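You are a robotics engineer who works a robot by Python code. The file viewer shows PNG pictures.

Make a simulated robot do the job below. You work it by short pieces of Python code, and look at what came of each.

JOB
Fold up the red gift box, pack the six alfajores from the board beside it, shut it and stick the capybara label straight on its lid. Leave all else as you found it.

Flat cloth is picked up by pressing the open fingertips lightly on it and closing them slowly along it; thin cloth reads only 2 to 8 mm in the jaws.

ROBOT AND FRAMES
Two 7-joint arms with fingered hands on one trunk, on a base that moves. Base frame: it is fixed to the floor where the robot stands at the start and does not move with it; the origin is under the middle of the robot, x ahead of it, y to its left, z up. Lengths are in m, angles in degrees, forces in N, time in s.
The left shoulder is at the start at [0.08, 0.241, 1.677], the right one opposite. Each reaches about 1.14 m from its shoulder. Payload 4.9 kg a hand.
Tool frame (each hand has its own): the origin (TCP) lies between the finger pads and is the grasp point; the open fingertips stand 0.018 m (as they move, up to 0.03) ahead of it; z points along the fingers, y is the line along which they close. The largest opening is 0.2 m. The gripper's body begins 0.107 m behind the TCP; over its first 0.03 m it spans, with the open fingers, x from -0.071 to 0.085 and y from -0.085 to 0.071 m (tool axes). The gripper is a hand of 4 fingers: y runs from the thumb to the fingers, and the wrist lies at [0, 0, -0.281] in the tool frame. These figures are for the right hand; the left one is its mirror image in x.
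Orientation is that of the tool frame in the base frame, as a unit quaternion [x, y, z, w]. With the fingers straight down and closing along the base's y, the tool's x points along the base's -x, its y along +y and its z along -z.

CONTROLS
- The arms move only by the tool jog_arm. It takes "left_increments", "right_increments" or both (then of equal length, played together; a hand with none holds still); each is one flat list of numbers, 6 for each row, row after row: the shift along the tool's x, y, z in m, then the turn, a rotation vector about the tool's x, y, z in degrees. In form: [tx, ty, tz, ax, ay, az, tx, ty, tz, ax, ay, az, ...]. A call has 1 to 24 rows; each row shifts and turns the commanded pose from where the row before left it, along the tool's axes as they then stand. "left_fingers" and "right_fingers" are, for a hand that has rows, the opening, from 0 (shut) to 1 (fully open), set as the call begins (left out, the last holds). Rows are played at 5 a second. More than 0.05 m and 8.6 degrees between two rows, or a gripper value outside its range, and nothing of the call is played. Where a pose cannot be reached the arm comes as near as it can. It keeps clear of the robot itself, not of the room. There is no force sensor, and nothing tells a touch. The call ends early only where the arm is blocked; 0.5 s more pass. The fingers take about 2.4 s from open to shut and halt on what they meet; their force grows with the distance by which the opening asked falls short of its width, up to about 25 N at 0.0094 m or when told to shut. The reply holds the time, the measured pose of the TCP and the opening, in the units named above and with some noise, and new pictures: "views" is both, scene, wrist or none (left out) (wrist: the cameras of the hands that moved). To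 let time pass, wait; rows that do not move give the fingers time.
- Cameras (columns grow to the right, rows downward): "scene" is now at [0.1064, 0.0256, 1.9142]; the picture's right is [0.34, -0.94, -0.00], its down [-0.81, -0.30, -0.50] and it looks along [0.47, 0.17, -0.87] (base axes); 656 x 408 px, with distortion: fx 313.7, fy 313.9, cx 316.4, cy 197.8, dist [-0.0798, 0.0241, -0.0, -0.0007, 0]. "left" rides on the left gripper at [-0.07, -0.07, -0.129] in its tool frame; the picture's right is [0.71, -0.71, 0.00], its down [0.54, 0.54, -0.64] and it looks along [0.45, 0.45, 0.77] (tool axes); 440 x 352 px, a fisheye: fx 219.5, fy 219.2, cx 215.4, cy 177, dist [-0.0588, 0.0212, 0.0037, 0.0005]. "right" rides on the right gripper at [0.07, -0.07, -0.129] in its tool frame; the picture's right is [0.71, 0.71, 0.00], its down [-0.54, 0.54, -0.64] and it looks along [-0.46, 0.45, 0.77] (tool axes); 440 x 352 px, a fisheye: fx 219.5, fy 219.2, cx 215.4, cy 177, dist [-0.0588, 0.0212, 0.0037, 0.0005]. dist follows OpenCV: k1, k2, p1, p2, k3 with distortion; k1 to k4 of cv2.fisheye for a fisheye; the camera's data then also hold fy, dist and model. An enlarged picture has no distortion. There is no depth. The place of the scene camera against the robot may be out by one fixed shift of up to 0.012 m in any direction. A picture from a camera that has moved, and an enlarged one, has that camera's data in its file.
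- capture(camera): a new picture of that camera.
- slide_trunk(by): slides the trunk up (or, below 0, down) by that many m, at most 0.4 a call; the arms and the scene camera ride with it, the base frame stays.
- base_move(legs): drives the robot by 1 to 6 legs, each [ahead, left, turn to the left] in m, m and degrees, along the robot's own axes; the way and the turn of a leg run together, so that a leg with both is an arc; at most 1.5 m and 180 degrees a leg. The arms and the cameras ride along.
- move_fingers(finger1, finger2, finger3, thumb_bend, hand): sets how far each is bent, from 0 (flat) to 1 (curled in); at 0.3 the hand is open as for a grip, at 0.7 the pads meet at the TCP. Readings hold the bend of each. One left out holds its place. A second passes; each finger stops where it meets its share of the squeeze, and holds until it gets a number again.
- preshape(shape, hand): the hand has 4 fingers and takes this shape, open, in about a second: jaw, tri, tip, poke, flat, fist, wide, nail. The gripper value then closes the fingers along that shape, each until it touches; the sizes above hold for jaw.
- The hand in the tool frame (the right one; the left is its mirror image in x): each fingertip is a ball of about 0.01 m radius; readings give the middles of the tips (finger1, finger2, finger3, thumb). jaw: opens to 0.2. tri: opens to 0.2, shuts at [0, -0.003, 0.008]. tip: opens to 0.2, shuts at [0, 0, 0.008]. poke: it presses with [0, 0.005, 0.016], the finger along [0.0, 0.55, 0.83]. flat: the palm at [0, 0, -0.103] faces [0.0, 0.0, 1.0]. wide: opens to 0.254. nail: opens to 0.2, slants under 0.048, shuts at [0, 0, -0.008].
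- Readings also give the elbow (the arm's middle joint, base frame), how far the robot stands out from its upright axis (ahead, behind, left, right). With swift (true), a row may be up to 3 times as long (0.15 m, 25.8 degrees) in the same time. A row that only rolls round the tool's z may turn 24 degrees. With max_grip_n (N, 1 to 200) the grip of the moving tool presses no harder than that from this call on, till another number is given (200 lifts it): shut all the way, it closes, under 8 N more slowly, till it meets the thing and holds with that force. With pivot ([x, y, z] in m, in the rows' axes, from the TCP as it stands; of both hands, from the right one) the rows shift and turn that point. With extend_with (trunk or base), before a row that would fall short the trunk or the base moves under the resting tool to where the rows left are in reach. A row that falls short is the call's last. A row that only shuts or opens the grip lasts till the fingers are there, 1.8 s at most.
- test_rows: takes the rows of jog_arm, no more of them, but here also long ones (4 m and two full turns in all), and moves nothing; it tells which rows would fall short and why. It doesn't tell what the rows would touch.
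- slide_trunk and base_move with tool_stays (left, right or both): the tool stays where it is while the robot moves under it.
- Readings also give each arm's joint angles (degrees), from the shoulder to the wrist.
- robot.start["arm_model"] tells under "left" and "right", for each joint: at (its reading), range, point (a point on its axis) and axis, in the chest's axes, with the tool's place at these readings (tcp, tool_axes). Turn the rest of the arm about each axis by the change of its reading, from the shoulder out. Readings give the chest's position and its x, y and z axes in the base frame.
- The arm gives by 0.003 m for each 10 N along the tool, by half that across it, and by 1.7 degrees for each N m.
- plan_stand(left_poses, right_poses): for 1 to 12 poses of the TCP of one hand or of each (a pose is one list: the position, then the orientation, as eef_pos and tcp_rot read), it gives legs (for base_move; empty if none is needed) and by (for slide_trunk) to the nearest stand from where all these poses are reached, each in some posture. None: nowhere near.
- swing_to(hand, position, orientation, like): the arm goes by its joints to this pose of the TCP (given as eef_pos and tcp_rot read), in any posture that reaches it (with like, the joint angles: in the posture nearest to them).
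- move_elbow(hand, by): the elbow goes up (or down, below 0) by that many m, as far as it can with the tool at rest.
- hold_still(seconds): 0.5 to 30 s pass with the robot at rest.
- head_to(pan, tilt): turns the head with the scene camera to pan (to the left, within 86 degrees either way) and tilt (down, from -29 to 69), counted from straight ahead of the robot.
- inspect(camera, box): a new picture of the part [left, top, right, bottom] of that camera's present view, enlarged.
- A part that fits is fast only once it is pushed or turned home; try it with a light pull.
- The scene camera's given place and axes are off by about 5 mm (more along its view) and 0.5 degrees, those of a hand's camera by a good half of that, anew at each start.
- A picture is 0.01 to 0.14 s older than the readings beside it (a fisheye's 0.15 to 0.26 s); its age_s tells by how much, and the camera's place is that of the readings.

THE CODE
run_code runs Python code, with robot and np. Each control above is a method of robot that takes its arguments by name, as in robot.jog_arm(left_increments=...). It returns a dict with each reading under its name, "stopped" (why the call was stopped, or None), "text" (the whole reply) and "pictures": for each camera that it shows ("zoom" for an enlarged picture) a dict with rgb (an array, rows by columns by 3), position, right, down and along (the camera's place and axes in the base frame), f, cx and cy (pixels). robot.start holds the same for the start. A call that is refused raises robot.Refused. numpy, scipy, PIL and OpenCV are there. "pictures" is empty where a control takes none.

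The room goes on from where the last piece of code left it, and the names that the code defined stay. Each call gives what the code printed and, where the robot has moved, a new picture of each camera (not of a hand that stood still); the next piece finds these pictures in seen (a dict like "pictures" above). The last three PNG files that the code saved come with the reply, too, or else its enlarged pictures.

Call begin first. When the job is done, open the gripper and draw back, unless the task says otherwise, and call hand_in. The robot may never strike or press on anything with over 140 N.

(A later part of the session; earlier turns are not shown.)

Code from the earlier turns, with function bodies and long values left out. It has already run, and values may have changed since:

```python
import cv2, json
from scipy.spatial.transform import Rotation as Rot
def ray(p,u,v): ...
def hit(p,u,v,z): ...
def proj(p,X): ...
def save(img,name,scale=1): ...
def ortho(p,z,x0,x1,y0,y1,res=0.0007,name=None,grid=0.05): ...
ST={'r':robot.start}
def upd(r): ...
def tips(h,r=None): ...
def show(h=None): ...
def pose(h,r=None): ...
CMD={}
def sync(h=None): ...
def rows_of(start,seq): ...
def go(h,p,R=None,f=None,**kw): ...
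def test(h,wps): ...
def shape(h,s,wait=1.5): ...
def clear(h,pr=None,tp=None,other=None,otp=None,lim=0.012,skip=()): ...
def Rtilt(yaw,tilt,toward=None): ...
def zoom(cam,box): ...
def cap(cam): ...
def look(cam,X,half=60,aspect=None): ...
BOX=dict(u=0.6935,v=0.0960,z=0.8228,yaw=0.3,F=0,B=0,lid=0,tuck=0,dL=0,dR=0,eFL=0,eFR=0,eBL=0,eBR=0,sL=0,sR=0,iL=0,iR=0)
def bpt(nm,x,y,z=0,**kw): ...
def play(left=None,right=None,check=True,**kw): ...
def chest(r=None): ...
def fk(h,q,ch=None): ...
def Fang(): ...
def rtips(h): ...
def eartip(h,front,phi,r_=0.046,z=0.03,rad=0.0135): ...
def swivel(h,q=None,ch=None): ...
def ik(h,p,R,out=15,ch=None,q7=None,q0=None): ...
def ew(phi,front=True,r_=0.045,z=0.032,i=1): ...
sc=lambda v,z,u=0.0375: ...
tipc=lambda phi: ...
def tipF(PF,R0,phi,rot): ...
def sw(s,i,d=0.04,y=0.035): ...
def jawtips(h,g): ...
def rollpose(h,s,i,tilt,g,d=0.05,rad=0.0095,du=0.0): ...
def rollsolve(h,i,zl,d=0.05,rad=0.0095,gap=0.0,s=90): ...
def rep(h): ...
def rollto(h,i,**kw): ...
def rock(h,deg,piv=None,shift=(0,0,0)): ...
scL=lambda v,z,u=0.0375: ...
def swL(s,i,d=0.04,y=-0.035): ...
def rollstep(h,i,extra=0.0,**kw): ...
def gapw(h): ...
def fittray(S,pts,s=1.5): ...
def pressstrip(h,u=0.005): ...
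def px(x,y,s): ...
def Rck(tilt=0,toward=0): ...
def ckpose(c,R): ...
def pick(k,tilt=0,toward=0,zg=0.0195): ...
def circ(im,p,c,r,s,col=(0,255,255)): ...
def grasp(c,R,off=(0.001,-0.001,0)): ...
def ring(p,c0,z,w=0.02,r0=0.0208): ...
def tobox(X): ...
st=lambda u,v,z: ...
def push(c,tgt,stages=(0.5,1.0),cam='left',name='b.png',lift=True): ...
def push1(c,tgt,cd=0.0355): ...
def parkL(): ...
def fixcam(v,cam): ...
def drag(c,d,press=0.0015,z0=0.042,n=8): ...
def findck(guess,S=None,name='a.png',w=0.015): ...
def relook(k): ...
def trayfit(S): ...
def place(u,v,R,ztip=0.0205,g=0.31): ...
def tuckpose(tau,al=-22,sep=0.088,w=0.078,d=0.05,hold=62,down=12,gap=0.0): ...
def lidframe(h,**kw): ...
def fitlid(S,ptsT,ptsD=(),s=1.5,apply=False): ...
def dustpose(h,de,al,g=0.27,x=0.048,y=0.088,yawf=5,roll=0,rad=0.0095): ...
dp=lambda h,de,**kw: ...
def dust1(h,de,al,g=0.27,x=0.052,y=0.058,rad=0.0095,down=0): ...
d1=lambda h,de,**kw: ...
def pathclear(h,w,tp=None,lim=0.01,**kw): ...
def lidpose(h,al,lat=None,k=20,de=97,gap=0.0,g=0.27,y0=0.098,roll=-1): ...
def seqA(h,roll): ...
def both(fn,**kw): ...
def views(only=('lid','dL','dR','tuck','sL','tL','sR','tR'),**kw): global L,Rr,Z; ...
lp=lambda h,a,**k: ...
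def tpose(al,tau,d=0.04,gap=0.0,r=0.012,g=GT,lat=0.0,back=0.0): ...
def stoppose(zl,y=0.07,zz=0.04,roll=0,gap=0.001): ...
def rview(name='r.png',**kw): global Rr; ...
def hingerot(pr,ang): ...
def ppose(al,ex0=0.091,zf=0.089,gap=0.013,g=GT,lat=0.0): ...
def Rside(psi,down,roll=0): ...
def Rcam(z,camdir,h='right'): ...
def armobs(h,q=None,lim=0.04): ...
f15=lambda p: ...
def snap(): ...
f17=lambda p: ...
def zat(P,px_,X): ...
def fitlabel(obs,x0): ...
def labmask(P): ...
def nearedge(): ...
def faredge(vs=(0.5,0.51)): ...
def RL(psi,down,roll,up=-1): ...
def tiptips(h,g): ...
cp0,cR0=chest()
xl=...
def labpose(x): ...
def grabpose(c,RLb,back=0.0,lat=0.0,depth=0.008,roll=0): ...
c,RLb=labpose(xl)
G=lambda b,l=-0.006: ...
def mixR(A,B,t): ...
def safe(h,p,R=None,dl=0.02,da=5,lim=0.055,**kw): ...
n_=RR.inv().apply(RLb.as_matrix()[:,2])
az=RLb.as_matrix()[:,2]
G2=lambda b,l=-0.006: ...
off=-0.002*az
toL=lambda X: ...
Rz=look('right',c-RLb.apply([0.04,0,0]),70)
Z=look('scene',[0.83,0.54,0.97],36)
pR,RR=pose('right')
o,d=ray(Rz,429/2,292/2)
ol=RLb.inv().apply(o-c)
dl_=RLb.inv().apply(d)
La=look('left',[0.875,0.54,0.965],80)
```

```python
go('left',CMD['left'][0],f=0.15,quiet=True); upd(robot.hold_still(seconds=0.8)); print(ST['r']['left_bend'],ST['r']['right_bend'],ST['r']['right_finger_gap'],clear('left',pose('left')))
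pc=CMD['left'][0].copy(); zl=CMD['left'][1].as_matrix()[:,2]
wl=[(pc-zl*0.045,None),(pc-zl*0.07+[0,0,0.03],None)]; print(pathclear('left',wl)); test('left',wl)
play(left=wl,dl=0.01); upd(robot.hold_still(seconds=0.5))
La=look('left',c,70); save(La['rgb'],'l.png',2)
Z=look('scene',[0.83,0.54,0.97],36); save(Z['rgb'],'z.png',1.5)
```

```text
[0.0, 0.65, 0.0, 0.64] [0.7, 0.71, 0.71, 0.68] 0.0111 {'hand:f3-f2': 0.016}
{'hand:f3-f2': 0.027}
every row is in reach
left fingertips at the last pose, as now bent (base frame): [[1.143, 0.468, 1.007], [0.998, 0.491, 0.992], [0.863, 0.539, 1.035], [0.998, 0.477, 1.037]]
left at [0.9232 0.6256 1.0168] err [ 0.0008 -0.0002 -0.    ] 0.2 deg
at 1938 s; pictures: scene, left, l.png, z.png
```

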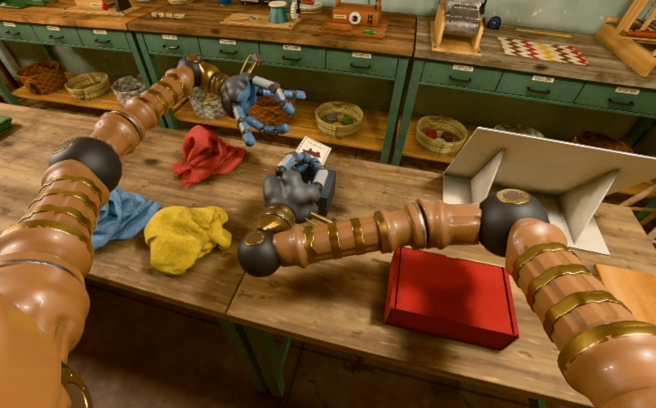

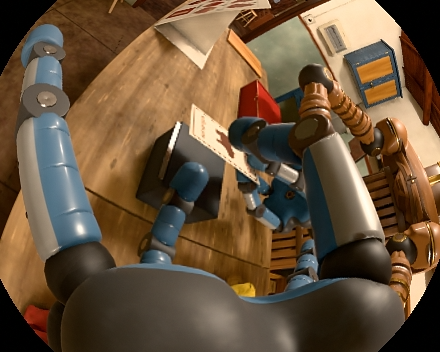

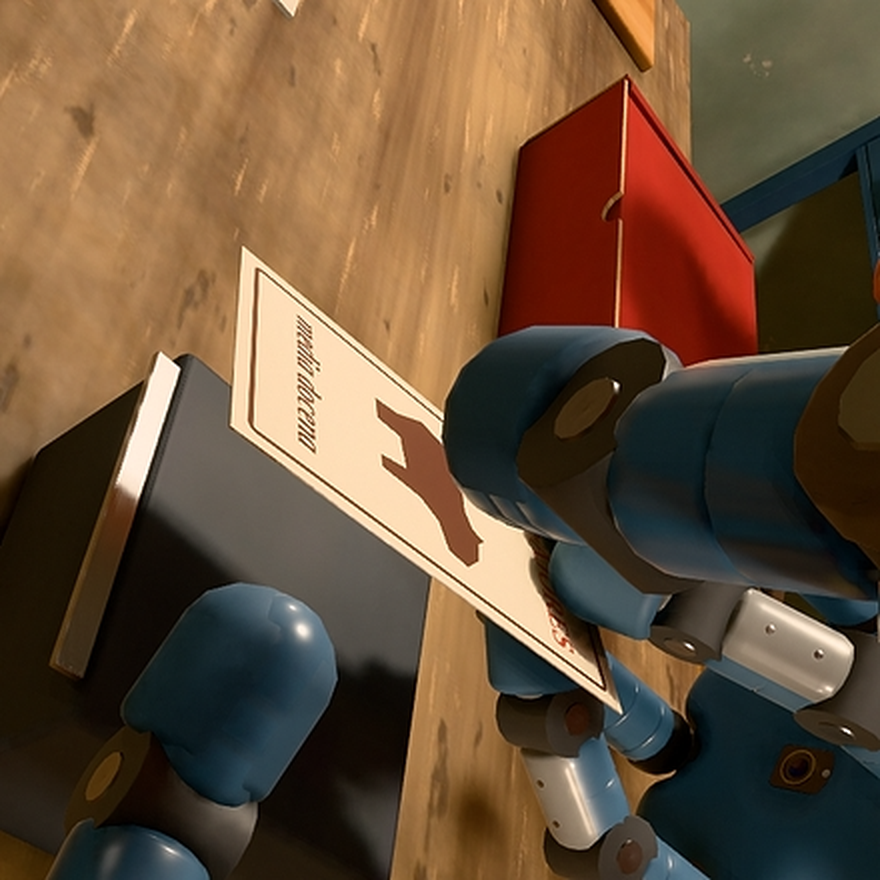

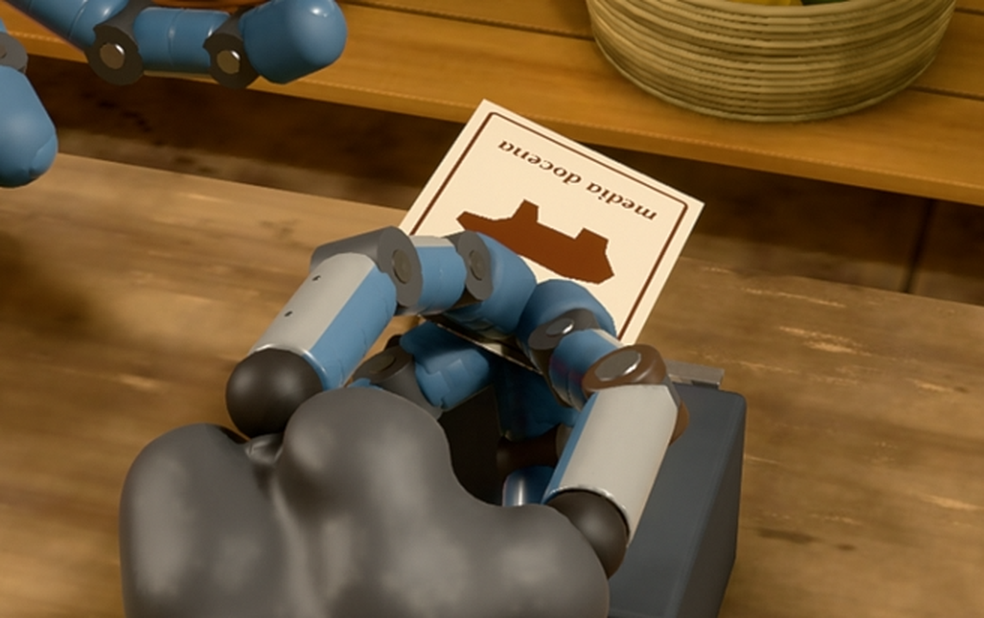

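```python
xl=fitlabel([(La,'farR',243,247,2),(La,'farL',230,426,2),(La,'nearL',622,714,2),(Z,'farL',484,99,1.5),(Z,'farR',705,203,1.5)],xl)
c,RLb=labpose(xl); pR,RR=pose('right'); LH=(RR.inv().apply(c-pR),RR.inv()*RLb); print(LH[0].round(4),LH[1].as_matrix().round(3))
r=robot.slide_trunk(by=0.22); upd(r); upd(robot.hold_still(seconds=0.5)); sync(); print(r['stopped'],ST['r']['right_finger_gap'],chest()[0])
Lc=cap('left'); save(Lc['rgb'],'l.png',2); show()
```

```text
c [0.8674 0.5353 0.965 ] ypr [-1.2  5.6 17.6] res [1.  0.3 0.8 0.5 0.6]
{'nearR': [0.8088, 0.5003, 0.9591], 'nearL': [0.8126, 0.5727, 0.982], 'farR': [0.9222, 0.4979, 0.948], 'farL': [0.926, 0.5703, 0.9709]}
[-0.0059  0.0047  0.057 ] [[ 0.013 -0.7   -0.714]
 [ 0.004  0.714 -0.7  ]
 [ 1.     0.007  0.012]]
None 0.0105 [0.1293 0.3389 1.4177]
left p [0.9228 0.6241 1.235 ] z [-0.132 -0.949 -0.286] y [-0.061  0.296 -0.953] gap 0.0312 bend [0.0, 0.64, 0.0, 0.64] q [45.0, 76.5, -75.0, 47.9, 143.1, -97.1, 95.2]
right p [0.811  0.5304 1.1874] z [ 0.996 -0.02  -0.083] y [-0.019  0.892 -0.451] gap 0.0105 bend [0.7, 0.71, 0.71, 0.68] q [-1.1, 75.6, -105.0, 106.1, -9.6, -110.4, -14.4]
at 1942 s; pictures: scene, right, left, l.png
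```

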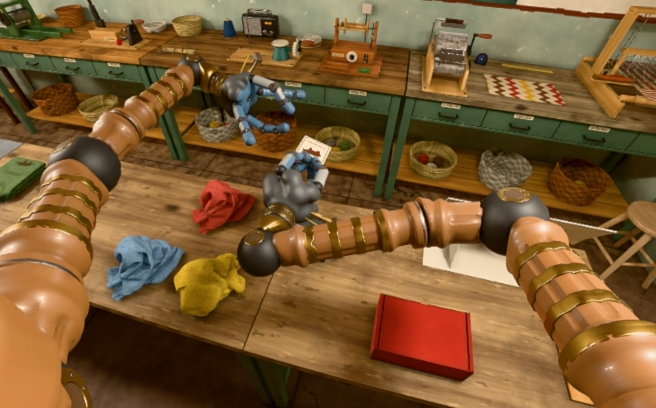

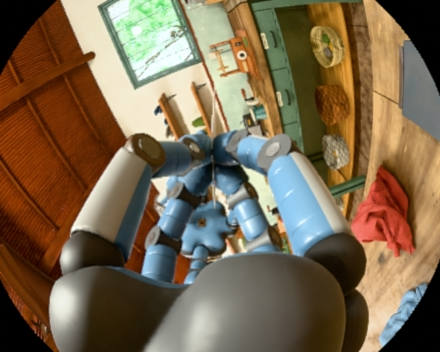

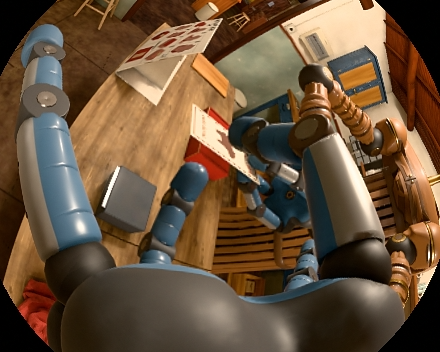

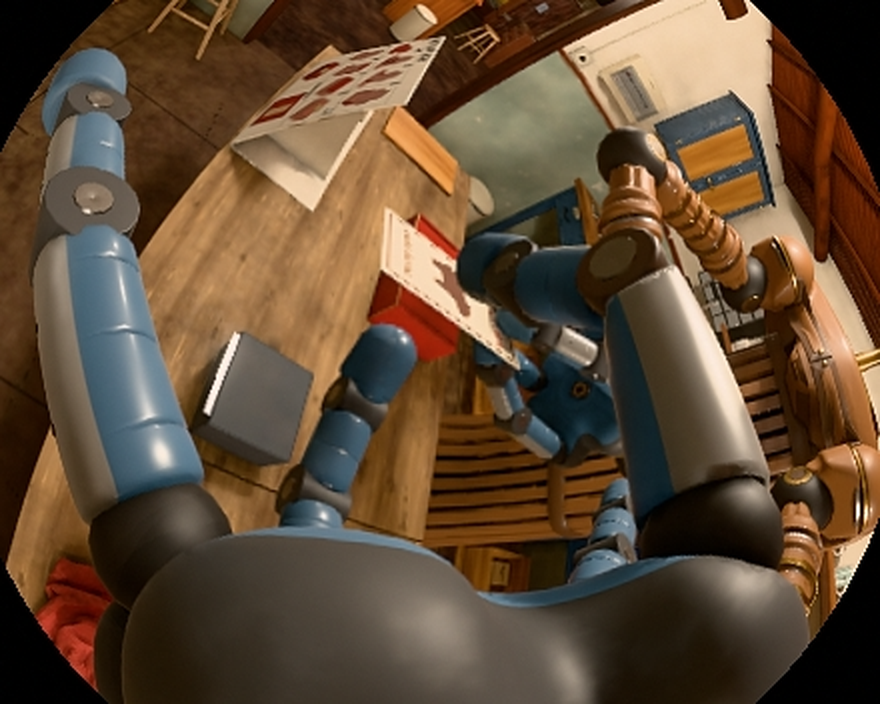

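```python
def poster(P,name,res=0.0004):
    A=np.array([0.903,-0.247,1.083]); B=np.array([0.906,0.171,1.083]); C=np.array([1.045,-0.247,0.823])
    e1=(B-A)/np.linalg.norm(B-A); e2=(C-A)/np.linalg.norm(C-A)
    xs=np.arange(-0.03,0.45,res); ys=np.arange(-0.03,0.33,res); X,Y=np.meshgrid(xs,ys)
    W=A+X.reshape(-1,1)*e1+Y.reshape(-1,1)*e2; uv=proj(P,W).reshape(X.shape+(2,)).astype(np.float32)
    save(cv2.remap(np.ascontiguousarray(P['rgb']),uv[...,0],uv[...,1],cv2.INTER_CUBIC),name)
Pz=zoom('left',[112,0,228,92]); save(Pz['rgb'],'l.png',2); poster(Pz,'p.png')
```

```text
at 1942 s; pictures: l.png, p.png
```

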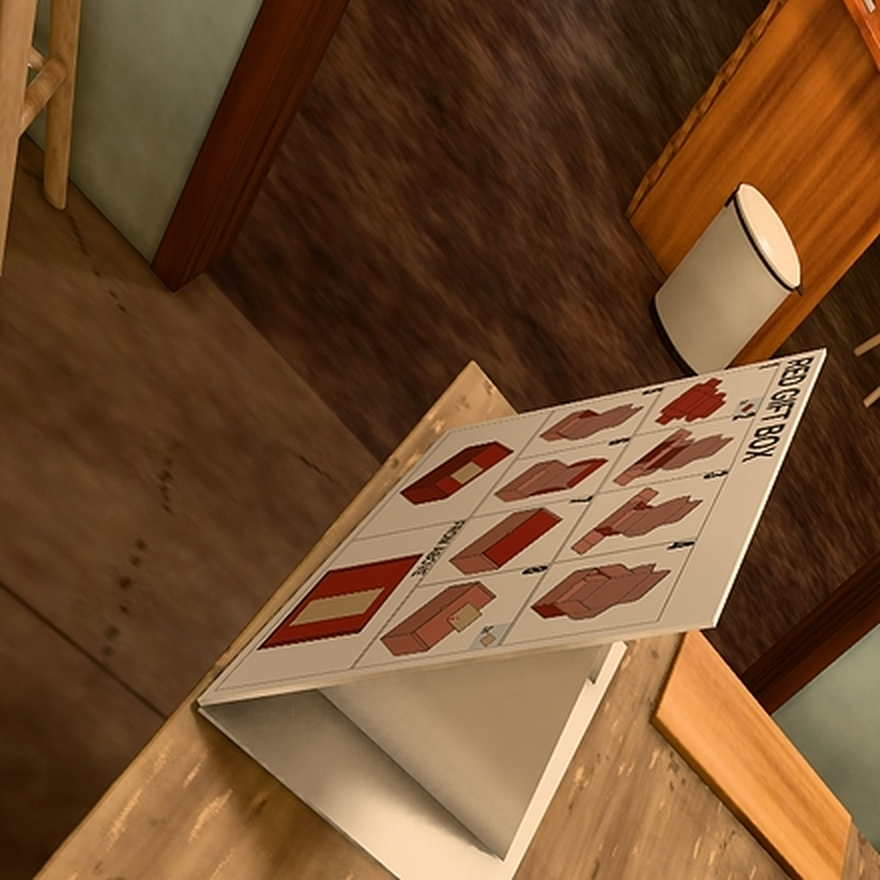

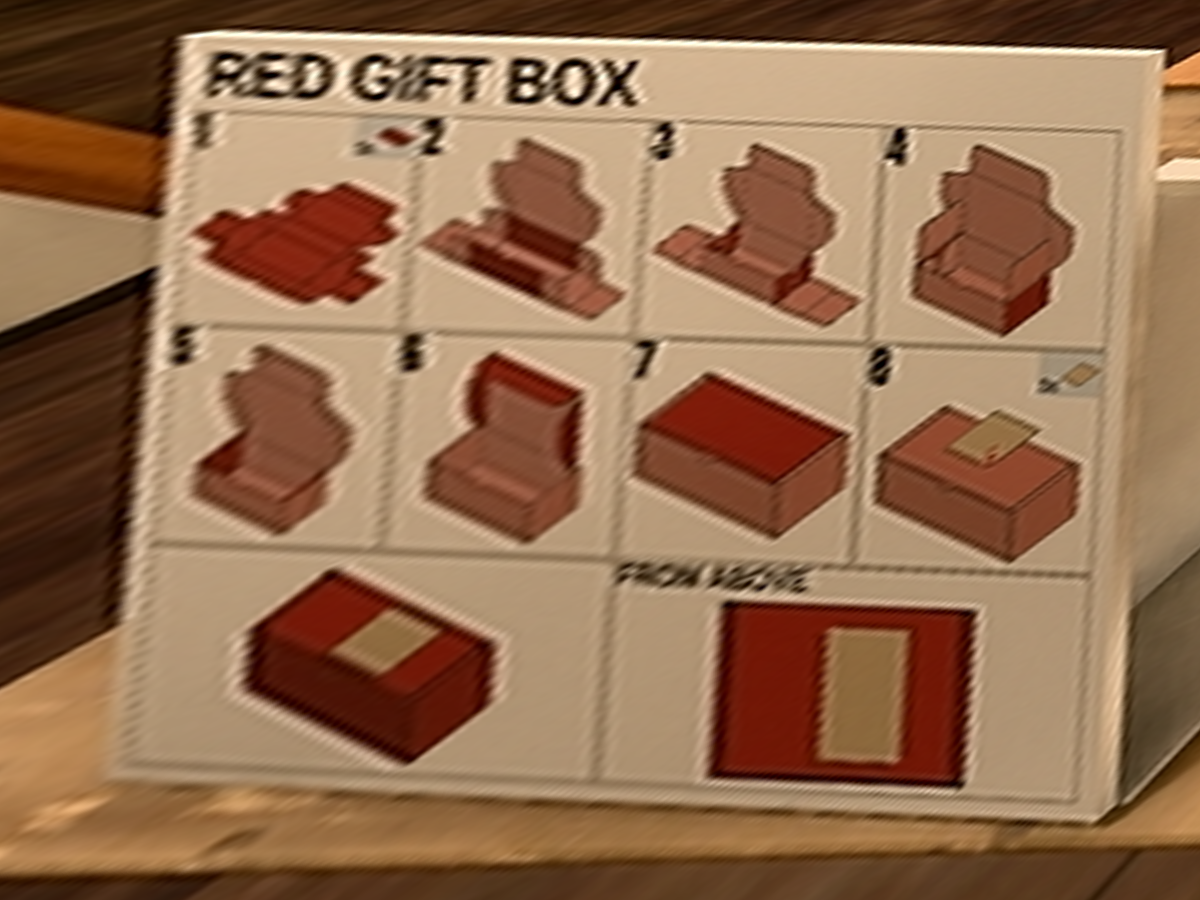

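```python
Pz2=zoom('left',[125,22,185,82]); save(Pz2['rgb'],'l.png',2); poster(Pz2,'p.png',res=0.0004)
```

```text
at 1942 s; pictures: l.png, p.png
```

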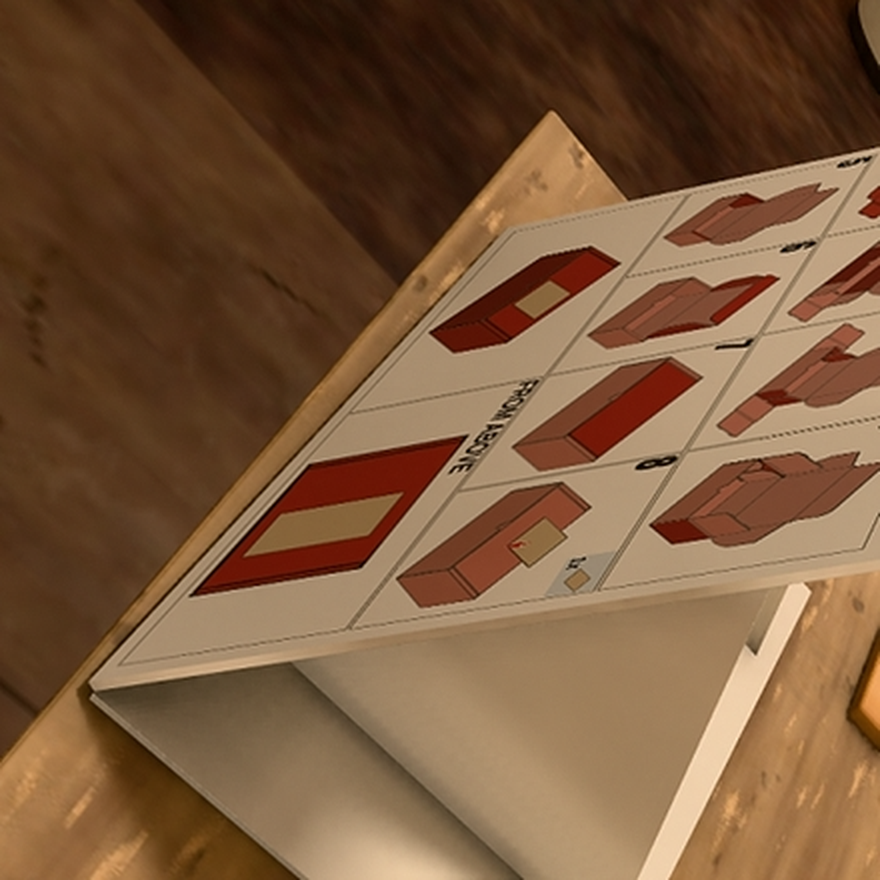

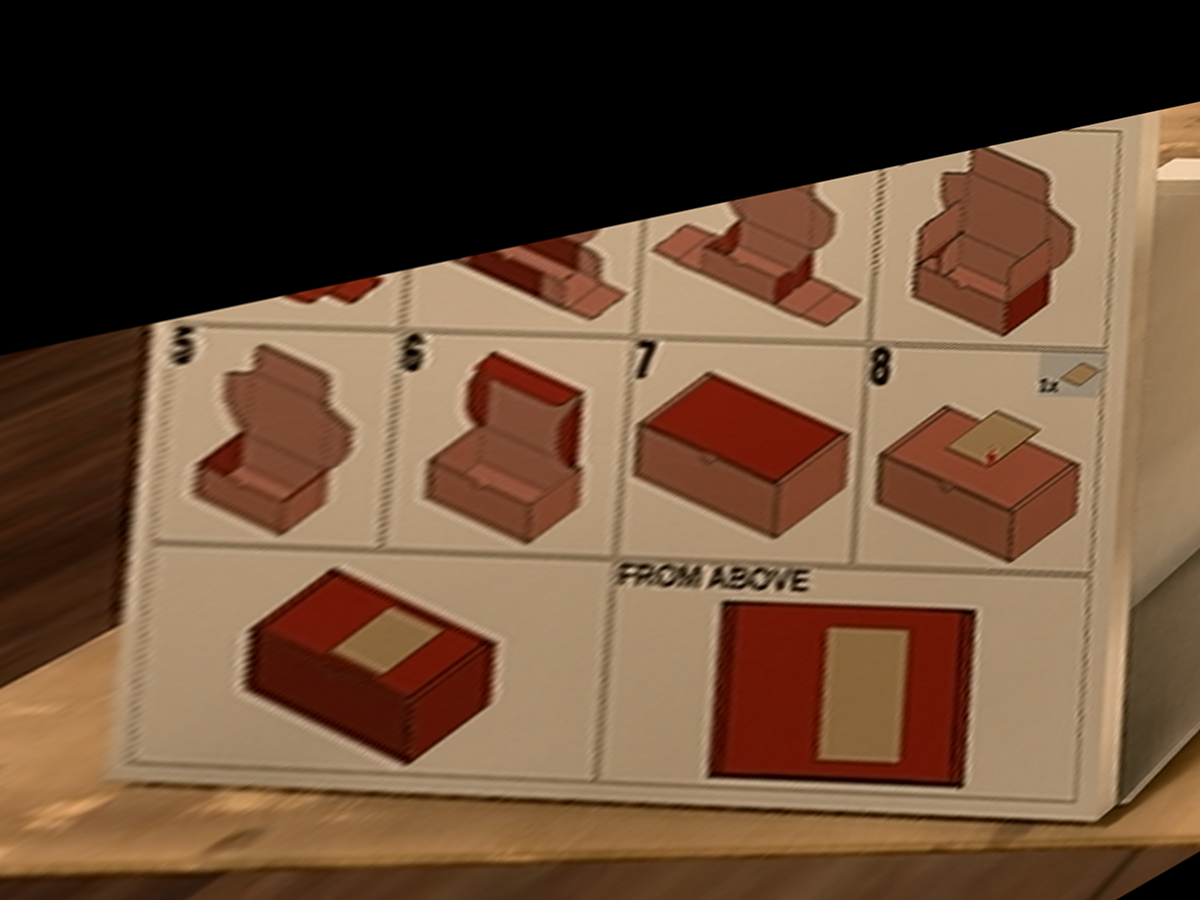

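```python
Hh=cv2.getPerspectiveTransform(np.float32([(466,436),(362,568),(190,597),(309,464)]),np.float32([(-0.0755,-0.1155),(-0.0755,0.1155),(0.0755,0.1155),(0.0755,-0.1155)]))
Q=cv2.perspectiveTransform(np.float32([[(403,493),(370,535),(243,557),(280,513)]]),Hh)[0]; print(Q.round(4),Q.mean(0))
upd(robot.head_to(pan=-86,tilt=35)); S=cap('scene'); save(S['rgb'],'s.png',2)
ortho(S,0.0,-1.4,0.8,-2.0,0.2,res=0.0025,name='o.png',grid=0.2);
```

```text
[[-0.0563 -0.0165]
 [-0.057   0.0561]
 [ 0.057   0.0566]
 [ 0.059  -0.0195]] [0.0007 0.0192]
at 1944 s; pictures: scene, s.png, o.png
```

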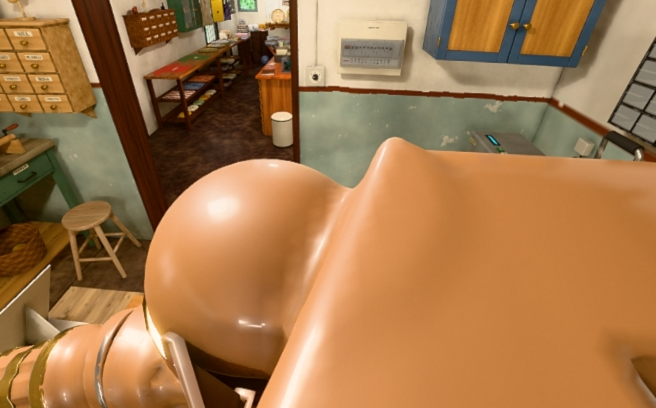

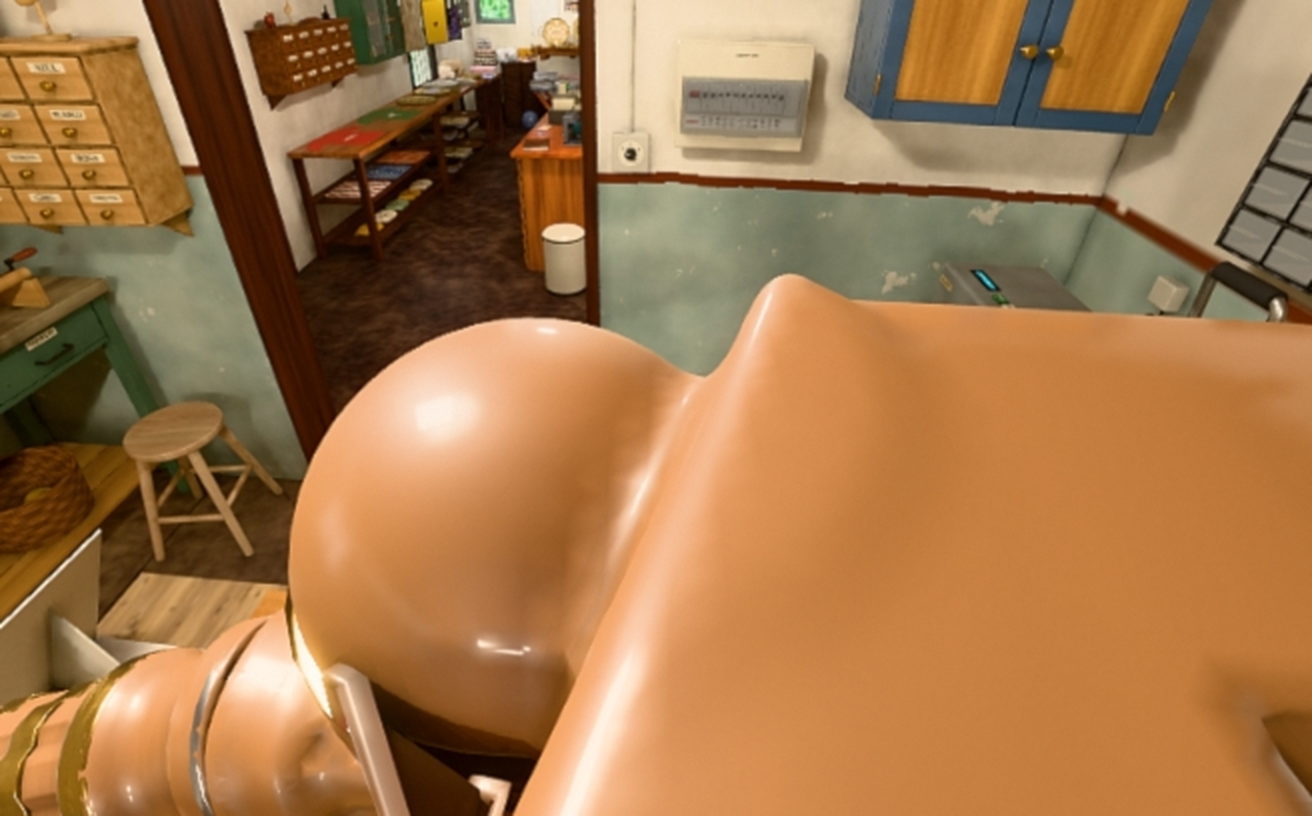

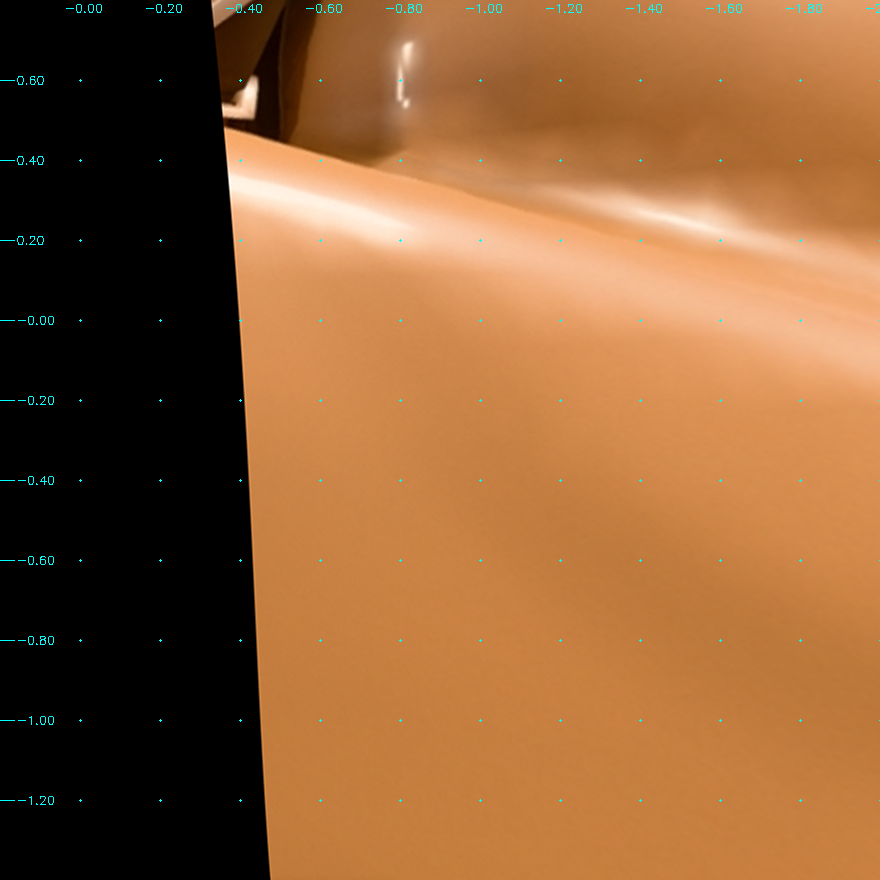

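```python
wv=hit(S,300/2,478/2,0); print('side wall',wv)
o,d=ray(S,1103/2,200/2); print('corner',o+d*(wv[1]-o[1])/d[1])
Bz=zoom('left',[225,70,305,150]); save(Bz['rgb'],'l.png',2)
Bz2=zoom('left',[205,255,305,335]); save(Bz2['rgb'],'p.png',2)
```

```text
side wall [ 1.5888 -1.4573  0.    ]
corner [-0.9692 -1.4573  1.2052]
at 1944 s; pictures: l.png, p.png
```

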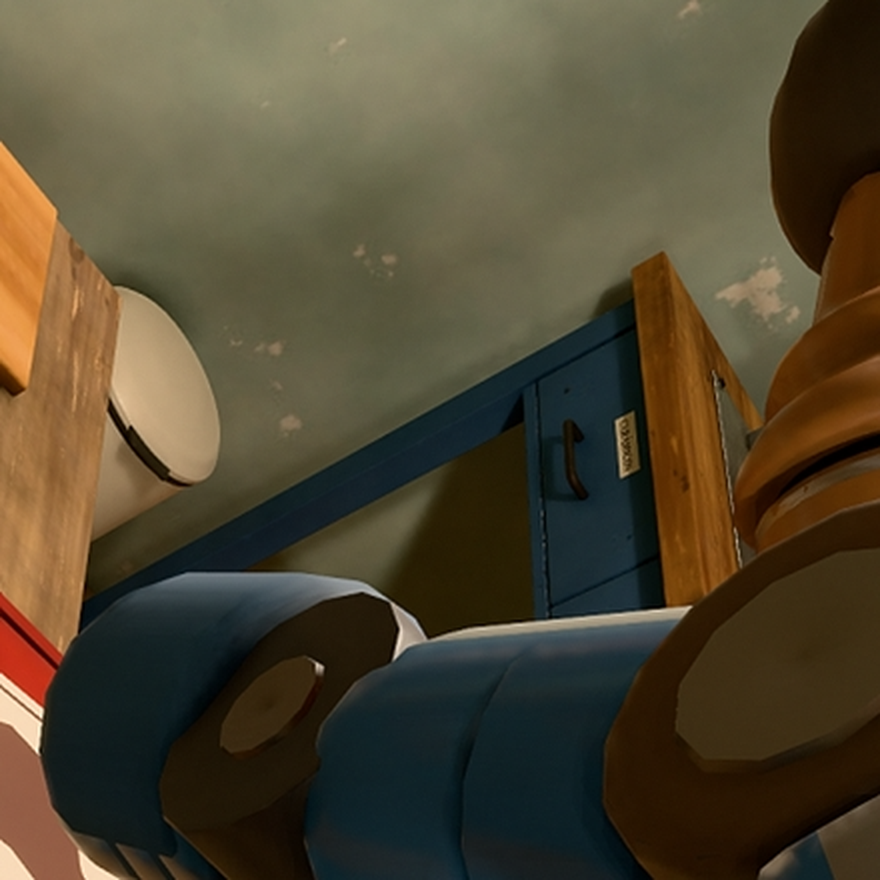

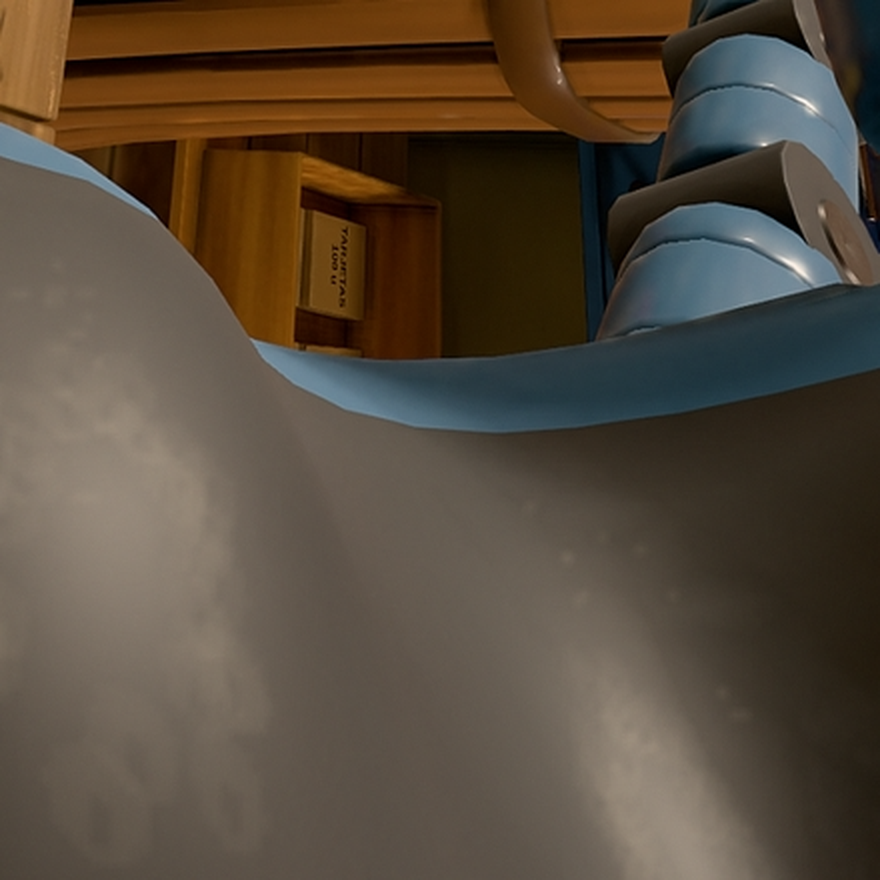

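```python
o,d=ray(Bz,666/2,252/2); print('bench top corner',[(o+d*(v_-o[1])/d[1]).round(3).tolist() for v_ in (-1.35,-1.4,-1.45)])
print(ST['r']['stands out'])
def Rlab(th,yaw=0): return Rot.from_euler('z',yaw,degrees=True)*Rot.from_euler('y',th,degrees=True)
def handfor(cl,RLb):
    RR=RLb*LH[1].inv(); return (cl-RR.apply(LH[0]),RR)
far=bpt('base',0.057,0.019,0.073)
for th in (18,55):
    RLb=Rlab(18); pr=handfor(far-RLb.apply([0.057,0,0]),RLb); R_=Rlab(th)*LH[1].inv()
    for bu,bv,z_ in ((-0.0,0.336,1.42),(-0.0,0.25,1.42),(-0.0,0.15,1.42),(-0.0,0.336,1.6),(-0.0,0.2,1.6),(0.0,0.45,1.6)):
        for out in (30,70):
            ch=(np.array([bu+0.009,bv,z_]),cR0); q,e,ea=ik('right',pr[0],R_,out,ch=ch,q0=[30,50,-100,120,-20,-70,-40]); print(th,(bu,bv,z_),out,q.round(0),round(e,3),round(ea,1),'elbow',fk('right',q,ch)[2][3].round(2))
```

```text
bench top corner [[-0.305, -1.35, 0.901], [-0.337, -1.4, 0.891], [-0.369, -1.45, 0.88]]
[0.961, 0.3, 0.632, 0.317]
18 (-0.0, 0.336, 1.42) 30 [  75.   49. -145.  126.  -48.  -75.  -42.] 0.002 0.5 elbow [ 0.18 -0.2   1.1 ]
18 (-0.0, 0.336, 1.42) 70 [  67.   54. -145.  125.  -46.  -81.  -35.] 0.0 0.1 elbow [ 0.24 -0.21  1.13]
18 (-0.0, 0.25, 1.42) 30 [  80.   33. -145.  122.  -52.  -72.  -54.] 0.0 0.0 elbow [ 0.14 -0.2   1.03]
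18 (-0.0, 0.25, 1.42) 70 [  46.   53. -139.  122.  -39.  -95.  -31.] 0.0 0.0 elbow [ 0.34 -0.21  1.12]
18 (-0.0, 0.15, 1.42) 30 [  58.   26. -131.  114.  -52.  -81.  -54.] 0.0 0.0 elbow [ 0.2  -0.22  1.01]
18 (-0.0, 0.15, 1.42) 70 [  25.   51. -129.  114.  -31. -104.  -28.] 0.0 0.0 elbow [ 0.4  -0.2   1.12]
18 (-0.0, 0.336, 1.6) 30 [  64.   40. -145.   97.  -52.  -74.  -24.] 0.019 4.6 elbow [ 0.22 -0.13  1.24]
18 (-0.0, 0.336, 1.6) 70 [  63.   40. -145.   97.  -51.  -74.  -23.] 0.019 4.6 elbow [ 0.22 -0.13  1.24]
18 (-0.0, 0.2, 1.6) 30 [  71.   23. -143.   90.  -64.  -66.  -32.] 0.0 0.0 elbow [ 0.15 -0.17  1.18]
18 (-0.0, 0.2, 1.6) 70 [  31.   41. -138.   90.  -41.  -89.  -14.] 0.0 0.0 elbow [ 0.33 -0.16  1.24]
18 (0.0, 0.45, 1.6) 30 [ 100.   42. -145.  100.  -59.  -34.  -34.] 0.035 7.0 elbow [ 0.06 -0.06  1.24]
18 (0.0, 0.45, 1.6) 70 [ 100.   42. -145.  100.  -59.  -35.  -34.] 0.035 7.0 elbow [ 0.06 -0.06  1.24]
55 (-0.0, 0.336, 1.42) 30 [  89.   27. -122.  133.    0.  -89.  -93.] 0.0 0.0 elbow [ 0.12 -0.09  1.01]
55 (-0.0, 0.336, 1.42) 70 [  62.   58. -120.  133.   12.  -85.  -55.] 0.0 0.0 elbow [ 0.29 -0.21  1.17]
55 (-0.0, 0.25, 1.42) 30 [  67.   26. -113.  129.   -4.  -95.  -83.] 0.0 0.0 elbow [ 0.19 -0.14  1.01]
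55 (-0.0, 0.25, 1.42) 70 [  45.   58. -116.  129.   14.  -91.  -46.] 0.0 0.0 elbow [ 0.37 -0.23  1.17]
55 (-0.0, 0.15, 1.42) 30 [  39.   25.  -97.  121.   -6. -100.  -74.] 0.0 0.0 elbow [ 0.25 -0.18  1.01]
55 (-0.0, 0.15, 1.42) 70 [  27.   58. -110.  121.   17.  -96.  -38.] 0.0 0.0 elbow [ 0.43 -0.23  1.17]
55 (-0.0, 0.336, 1.6) 30 [ 100.   26. -138.  112.   -8.  -65.  -88.] 0.0 0.0 elbow [ 0.08 -0.08  1.19]
55 (-0.0, 0.336, 1.6) 70 [  63.   50. -133.  112.   -2.  -68.  -51.] 0.0 0.0 elbow [ 0.25 -0.18  1.29]
55 (-0.0, 0.2, 1.6) 30 [  65.   23. -122.  105.  -12.  -74.  -71.] 0.0 0.0 elbow [ 0.18 -0.17  1.18]
55 (-0.0, 0.2, 1.6) 70 [  37.   49. -125.  105.    3.  -77.  -37.] 0.0 0.0 elbow [ 0.36 -0.21  1.29]
55 (0.0, 0.45, 1.6) 30 [ 105.   36. -135.  113.    2.  -57.  -93.] 0.0 0.1 elbow [ 0.05 -0.03  1.22]
55 (0.0, 0.45, 1.6) 70 [  85.   50. -134.  113.    1.  -57.  -68.] 0.0 0.0 elbow [ 0.14 -0.11  1.29]
at 1944 s; pictures: none, as the robot has not moved
```

```python
upd(robot.head_to(pan=0,tilt=58))
r=robot.slide_trunk(by=0.09); upd(r); sync()
wl=[(CMD['left'][0]+[-0.06,0.08,-0.02],None),(np.array([0.78,0.74,1.25]),RL(0,50,0))]; test('left',wl); print(pathclear('left',wl)); play(left=wl)
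r=robot.base_move(legs=[[-0.095,-0.135,0]]); upd(r); upd(robot.hold_still(seconds=1)); sync(); print(r['stopped'],chest()[0],ST['r']['right_finger_gap']); show()
Zb=look('scene',[0.61,0.17,0.87],45); save(Zb['rgb'],'z.png',1.5)
```

```text
every row is in reach
left fingertips at the last pose, as now bent (base frame): [[1.02, 0.614, 1.261], [0.876, 0.639, 1.229], [0.731, 0.653, 1.261], [0.871, 0.602, 1.26]]
{}
left at [0.779  0.7421 1.2496] err [-0.001   0.0021 -0.0004] 0.2 deg
None [0.0341 0.2062 1.509 ] 0.0109
left p [0.6845 0.6092 1.2492] z [ 0.    -0.641 -0.768] y [-0.004  0.768 -0.641] gap 0.0312 bend [0.0, 0.64, 0.0, 0.64] q [73.8, 81.8, -86.1, 89.9, 119.9, -82.9, 104.5]
right p [0.7159 0.3993 1.2761] z [ 0.996 -0.018 -0.084] y [-0.022  0.892 -0.451] gap 0.0109 bend [0.71, 0.71, 0.7, 0.68] q [-0.9, 75.5, -105.0, 106.0, -9.7, -110.2, -14.4]
at 1953 s; pictures: scene, right, left, z.png
```

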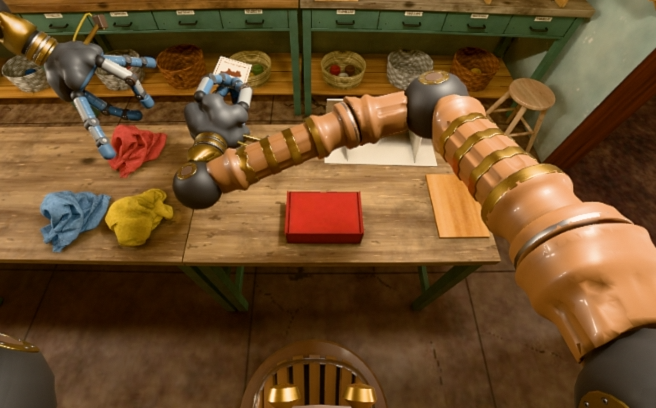

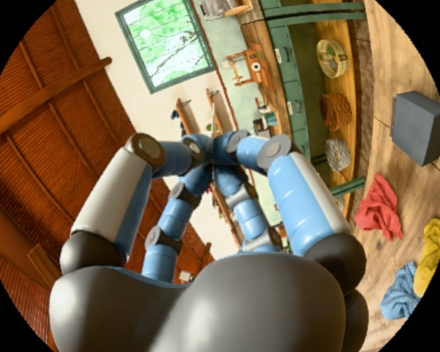

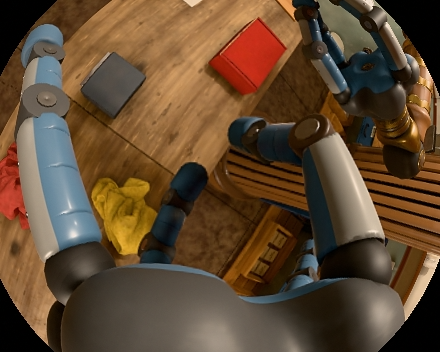

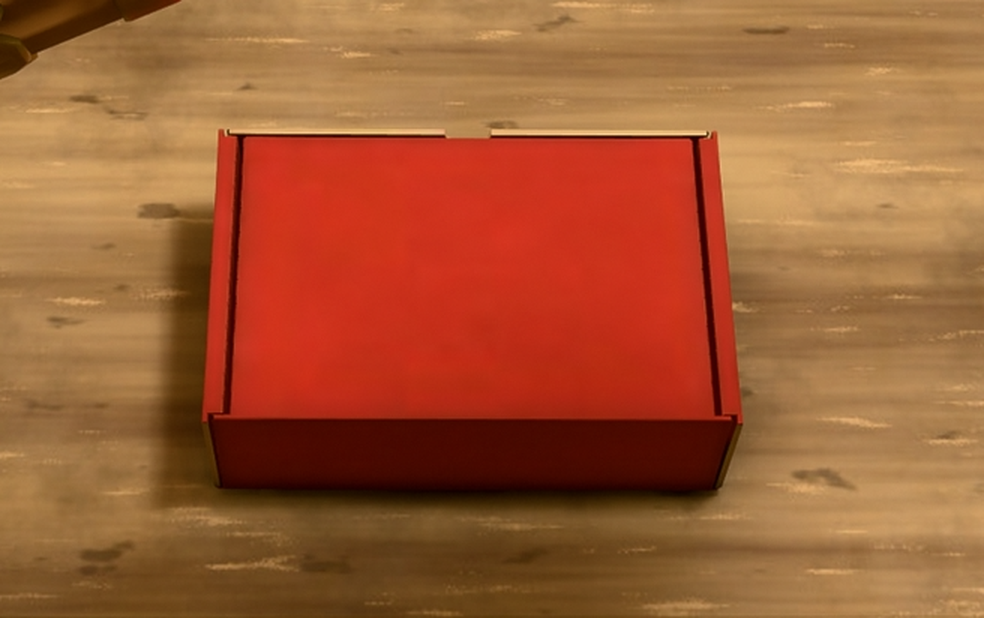

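```python
Cb=dict(FL=(219,129),FR=(718,132),BR=(743,423),BL=(202,420))
Pb={k:hit(Zb,*f15(v),0.896) for k,v in Cb.items()}; print({k:v.round(4).tolist() for k,v in Pb.items()},np.mean(list(Pb.values()),0))
print('yaw',np.degrees(np.arctan2(-(Pb['FL']-Pb['FR']+Pb['BL']-Pb['BR'])[0],(Pb['FL']-Pb['FR']+Pb['BL']-Pb['BR'])[1])),np.degrees(np.arctan2(*(Pb['FL']+Pb['FR']-Pb['BL']-Pb['BR'])[[1,0]])))
def placepose(th=18,dz=0.0,dx=0.0,dy=0.0,yaw=0.0):
    RLb=Rlab(th,BOX['yaw']+yaw); f=bpt('base',0.057+dx,0.019+dy,0.073+dz); return handfor(f-RLb.apply([0.057,0,0]),RLb)
ph=placepose(18,0.06); mid=(np.array([0.64,0.27,1.12]),mixR(CMD['right'][1],ph[1],0.7))
pl_=placepose(18,0); pe=(pl_[0]+[0,0,-0.012],Rlab(55)*LH[1].inv())
print(pathclear('right',[mid,ph])); test('right',[mid,ph,pl_,pe,(pe[0]+[-0.03,0,0],pe[1])])
```

```text
{'FL': [0.6901, 0.2964, 0.896], 'FR': [0.6909, 0.0617, 0.896], 'BR': [0.5413, 0.0608, 0.896], 'BL': [0.5406, 0.2957, 0.896]} [0.6157 0.1786 0.896 ]
yaw 0.19615796048935205 0.3112750121514778
{}
every row is in reach
right fingertips at the last pose, as now bent (base frame): [[0.55, 0.104, 0.908], [0.551, 0.119, 0.908], [0.564, 0.117, 0.917], [0.562, 0.102, 0.916]]
at 1953 s; pictures: scene
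```

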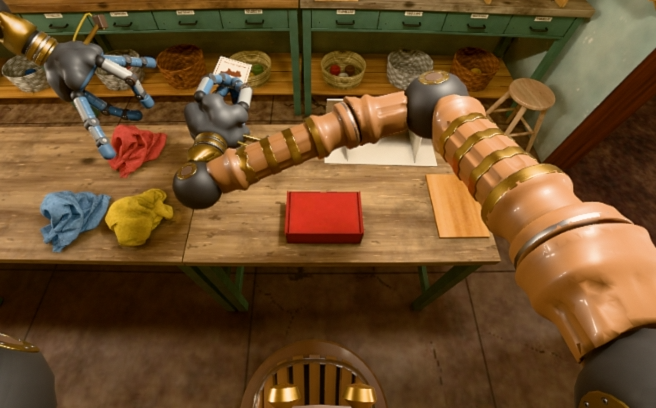

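```python
BOX.update(u=0.6145,v=0.1775,yaw=0.1); ph=placepose(18,0.06)
safe('right',*mid,dl=0.025); safe('right',*ph,dl=0.025); print(ST['r']['right_finger_gap'])
Rl_=RL(0,25,0); wl=[(np.array([0.62,0.52,1.08]),RL(0,35,0)),(np.array([0.60,0.42,0.99]),Rl_)]; print(pathclear('left',wl)); test('left',wl)
```

```text
right err [ 0.0003 -0.0015  0.0016] q [12.1, 70.2, -124.0, 118.7, -12.6, -111.3, -13.8] elbow [ 0.522 -0.091  1.335] {}
right err [0.0015 0.0006 0.001 ] q [33.8, 50.6, -137.9, 116.4, -37.0, -102.1, -25.9] elbow [ 0.393 -0.2    1.199] {}
0.0109
{}
every row is in reach
left fingertips at the last pose, as now bent (base frame): [[0.798, 0.326, 0.996], [0.653, 0.338, 0.964], [0.509, 0.367, 0.995], [0.65, 0.317, 1.008]]
at 1965 s; pictures: scene, right
```

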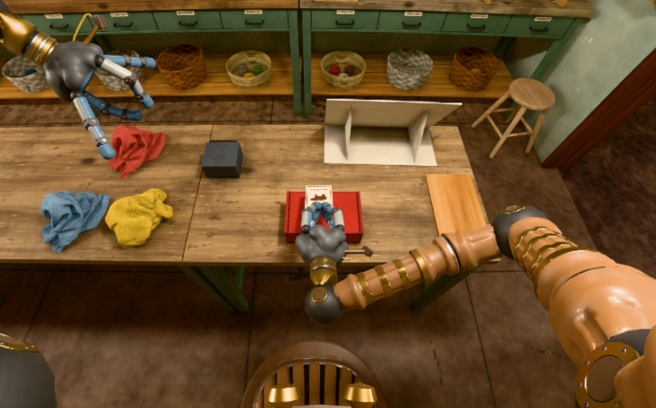

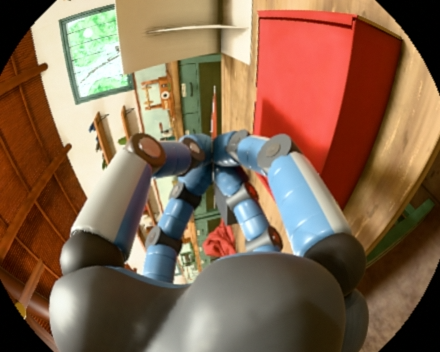

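```python
shape('left','jaw',wait=1.5)
Rv2=Rtilt(-135,30,toward=-90)
wl=[(np.array([0.63,0.5,1.1]),Rv2),(np.array([0.615,0.385,0.945]),Rv2)]; print(pathclear('left',wl,jawtips('left',1.0)),Rv2.apply([-0.07,-0.07,-0.129])); test('left',wl)
go('left',CMD['left'][0],f=1.0,grip=12,quiet=True)
for w_ in wl: safe('left',*w_,dl=0.03,da=7)
upd(robot.hold_still(seconds=0.5)); print(ST['r']['right_finger_gap'])
def pviews():
    global La,Z,Rz
    La=look('left',[0.61,0.2,0.91],75); save(La['rgb'],'l.png',2)
    Z=look('scene',[0.615,0.18,0.9],36); save(Z['rgb'],'z.png',1.5)
pviews()
```

```text
{} [-0.      0.1502  0.0622]
left hand would fall short: row 1, 2 (row 1: joint 5, 7 at its end (1 is at the shoulder); short by 0.054 m and 39.0 degrees; another posture of the arm reaches the last pose; with extend_with the robot looks for a place from which the rows are in reach)
left fingertips at the last pose, as now bent (base frame): [[0.594, 0.371, 0.899], [0.575, 0.238, 0.976], [0.729, 0.216, 0.977], [0.747, 0.349, 0.9]]
left at [0.645  0.5304 1.1404] err [0.0014 0.0031 0.0031] 5.0 deg

Traceback (most recent call last):
  File "code309", line 5, in <module>
    for w_ in wl: safe('left',*w_,dl=0.03,da=7)
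                  ~~~~^^^^^^^^^^^^^^^^^^^^^^^^^
  File "code295", line 4, in safe
    play(**{h:[pr]},quiet=True,**kw); ao=armobs(h,lim=lim)
    ~~~~^^^^^^^^^^^^^^^^^^^^^^^^^^^^
  File "code60", line 19, in play
    return _play(left=left,right=right,**kw)
  File "code56", line 28, in play
    raise RuntimeError('move fell short')
RuntimeError: move fell short
at 1980 s; pictures: scene, left
```

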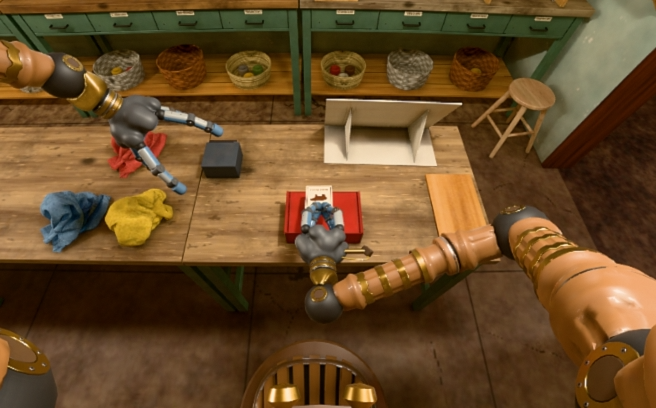

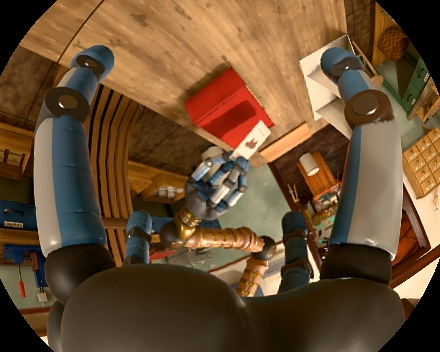

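```python
def ok(h,wps):
    cur=CMD[h]; seq=[]
    for p,R in wps:
        tg=(np.array(p,float),R if R is not None else cur[1]); seq.append(tg); cur=tg
    t=robot.test_rows(**{h+'_increments':rows_of(CMD[h],seq)})['text']
    if not t.startswith('every row'): print(t); return False
    return True
show('left'); P0=np.array([0.64,0.53,1.13])
wl=[(P0,Rtilt(y_,30,toward=-90)) for y_ in (90,0,-90,-135)]+[(np.array([0.615,0.385,0.945]),Rv2)]
pcl=pathclear('left',wl,jawtips('left',1.0)); print(pcl)
if ok('left',wl) and not pcl:
    for w_ in wl[:-1]: play(left=[w_],quiet=True,da=8)
    safe('left',*wl[-1],dl=0.03); upd(robot.hold_still(seconds=0.5)); print(ST['r']['right_finger_gap']); 
    def pviews():
        global La,Z,Rz
        La=look('left',[0.61,0.2,0.91],75); save(La['rgb'],'l.png',2)
        Z=look('scene',[0.615,0.18,0.9],36); save(Z['rgb'],'z.png',1.5)
    pviews()
```

```text
left p [0.645  0.5304 1.1404] z [ 0.049 -0.536 -0.843] y [-0.993 -0.12   0.019] gap 0.1991 bend [0.3, 0.3, 0.3, 0.3] q [57.5, 115.9, -136.3, 105.8, 163.9, -34.6, 172.2]
{}
left err [ 0.0001 -0.0001 -0.0001] q [66.4, 60.9, -108.5, 102.4, 81.5, -60.8, -99.4] elbow [0.294 0.778 1.281] {}
0.0104
at 1998 s; pictures: scene, left, l.png, z.png
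```

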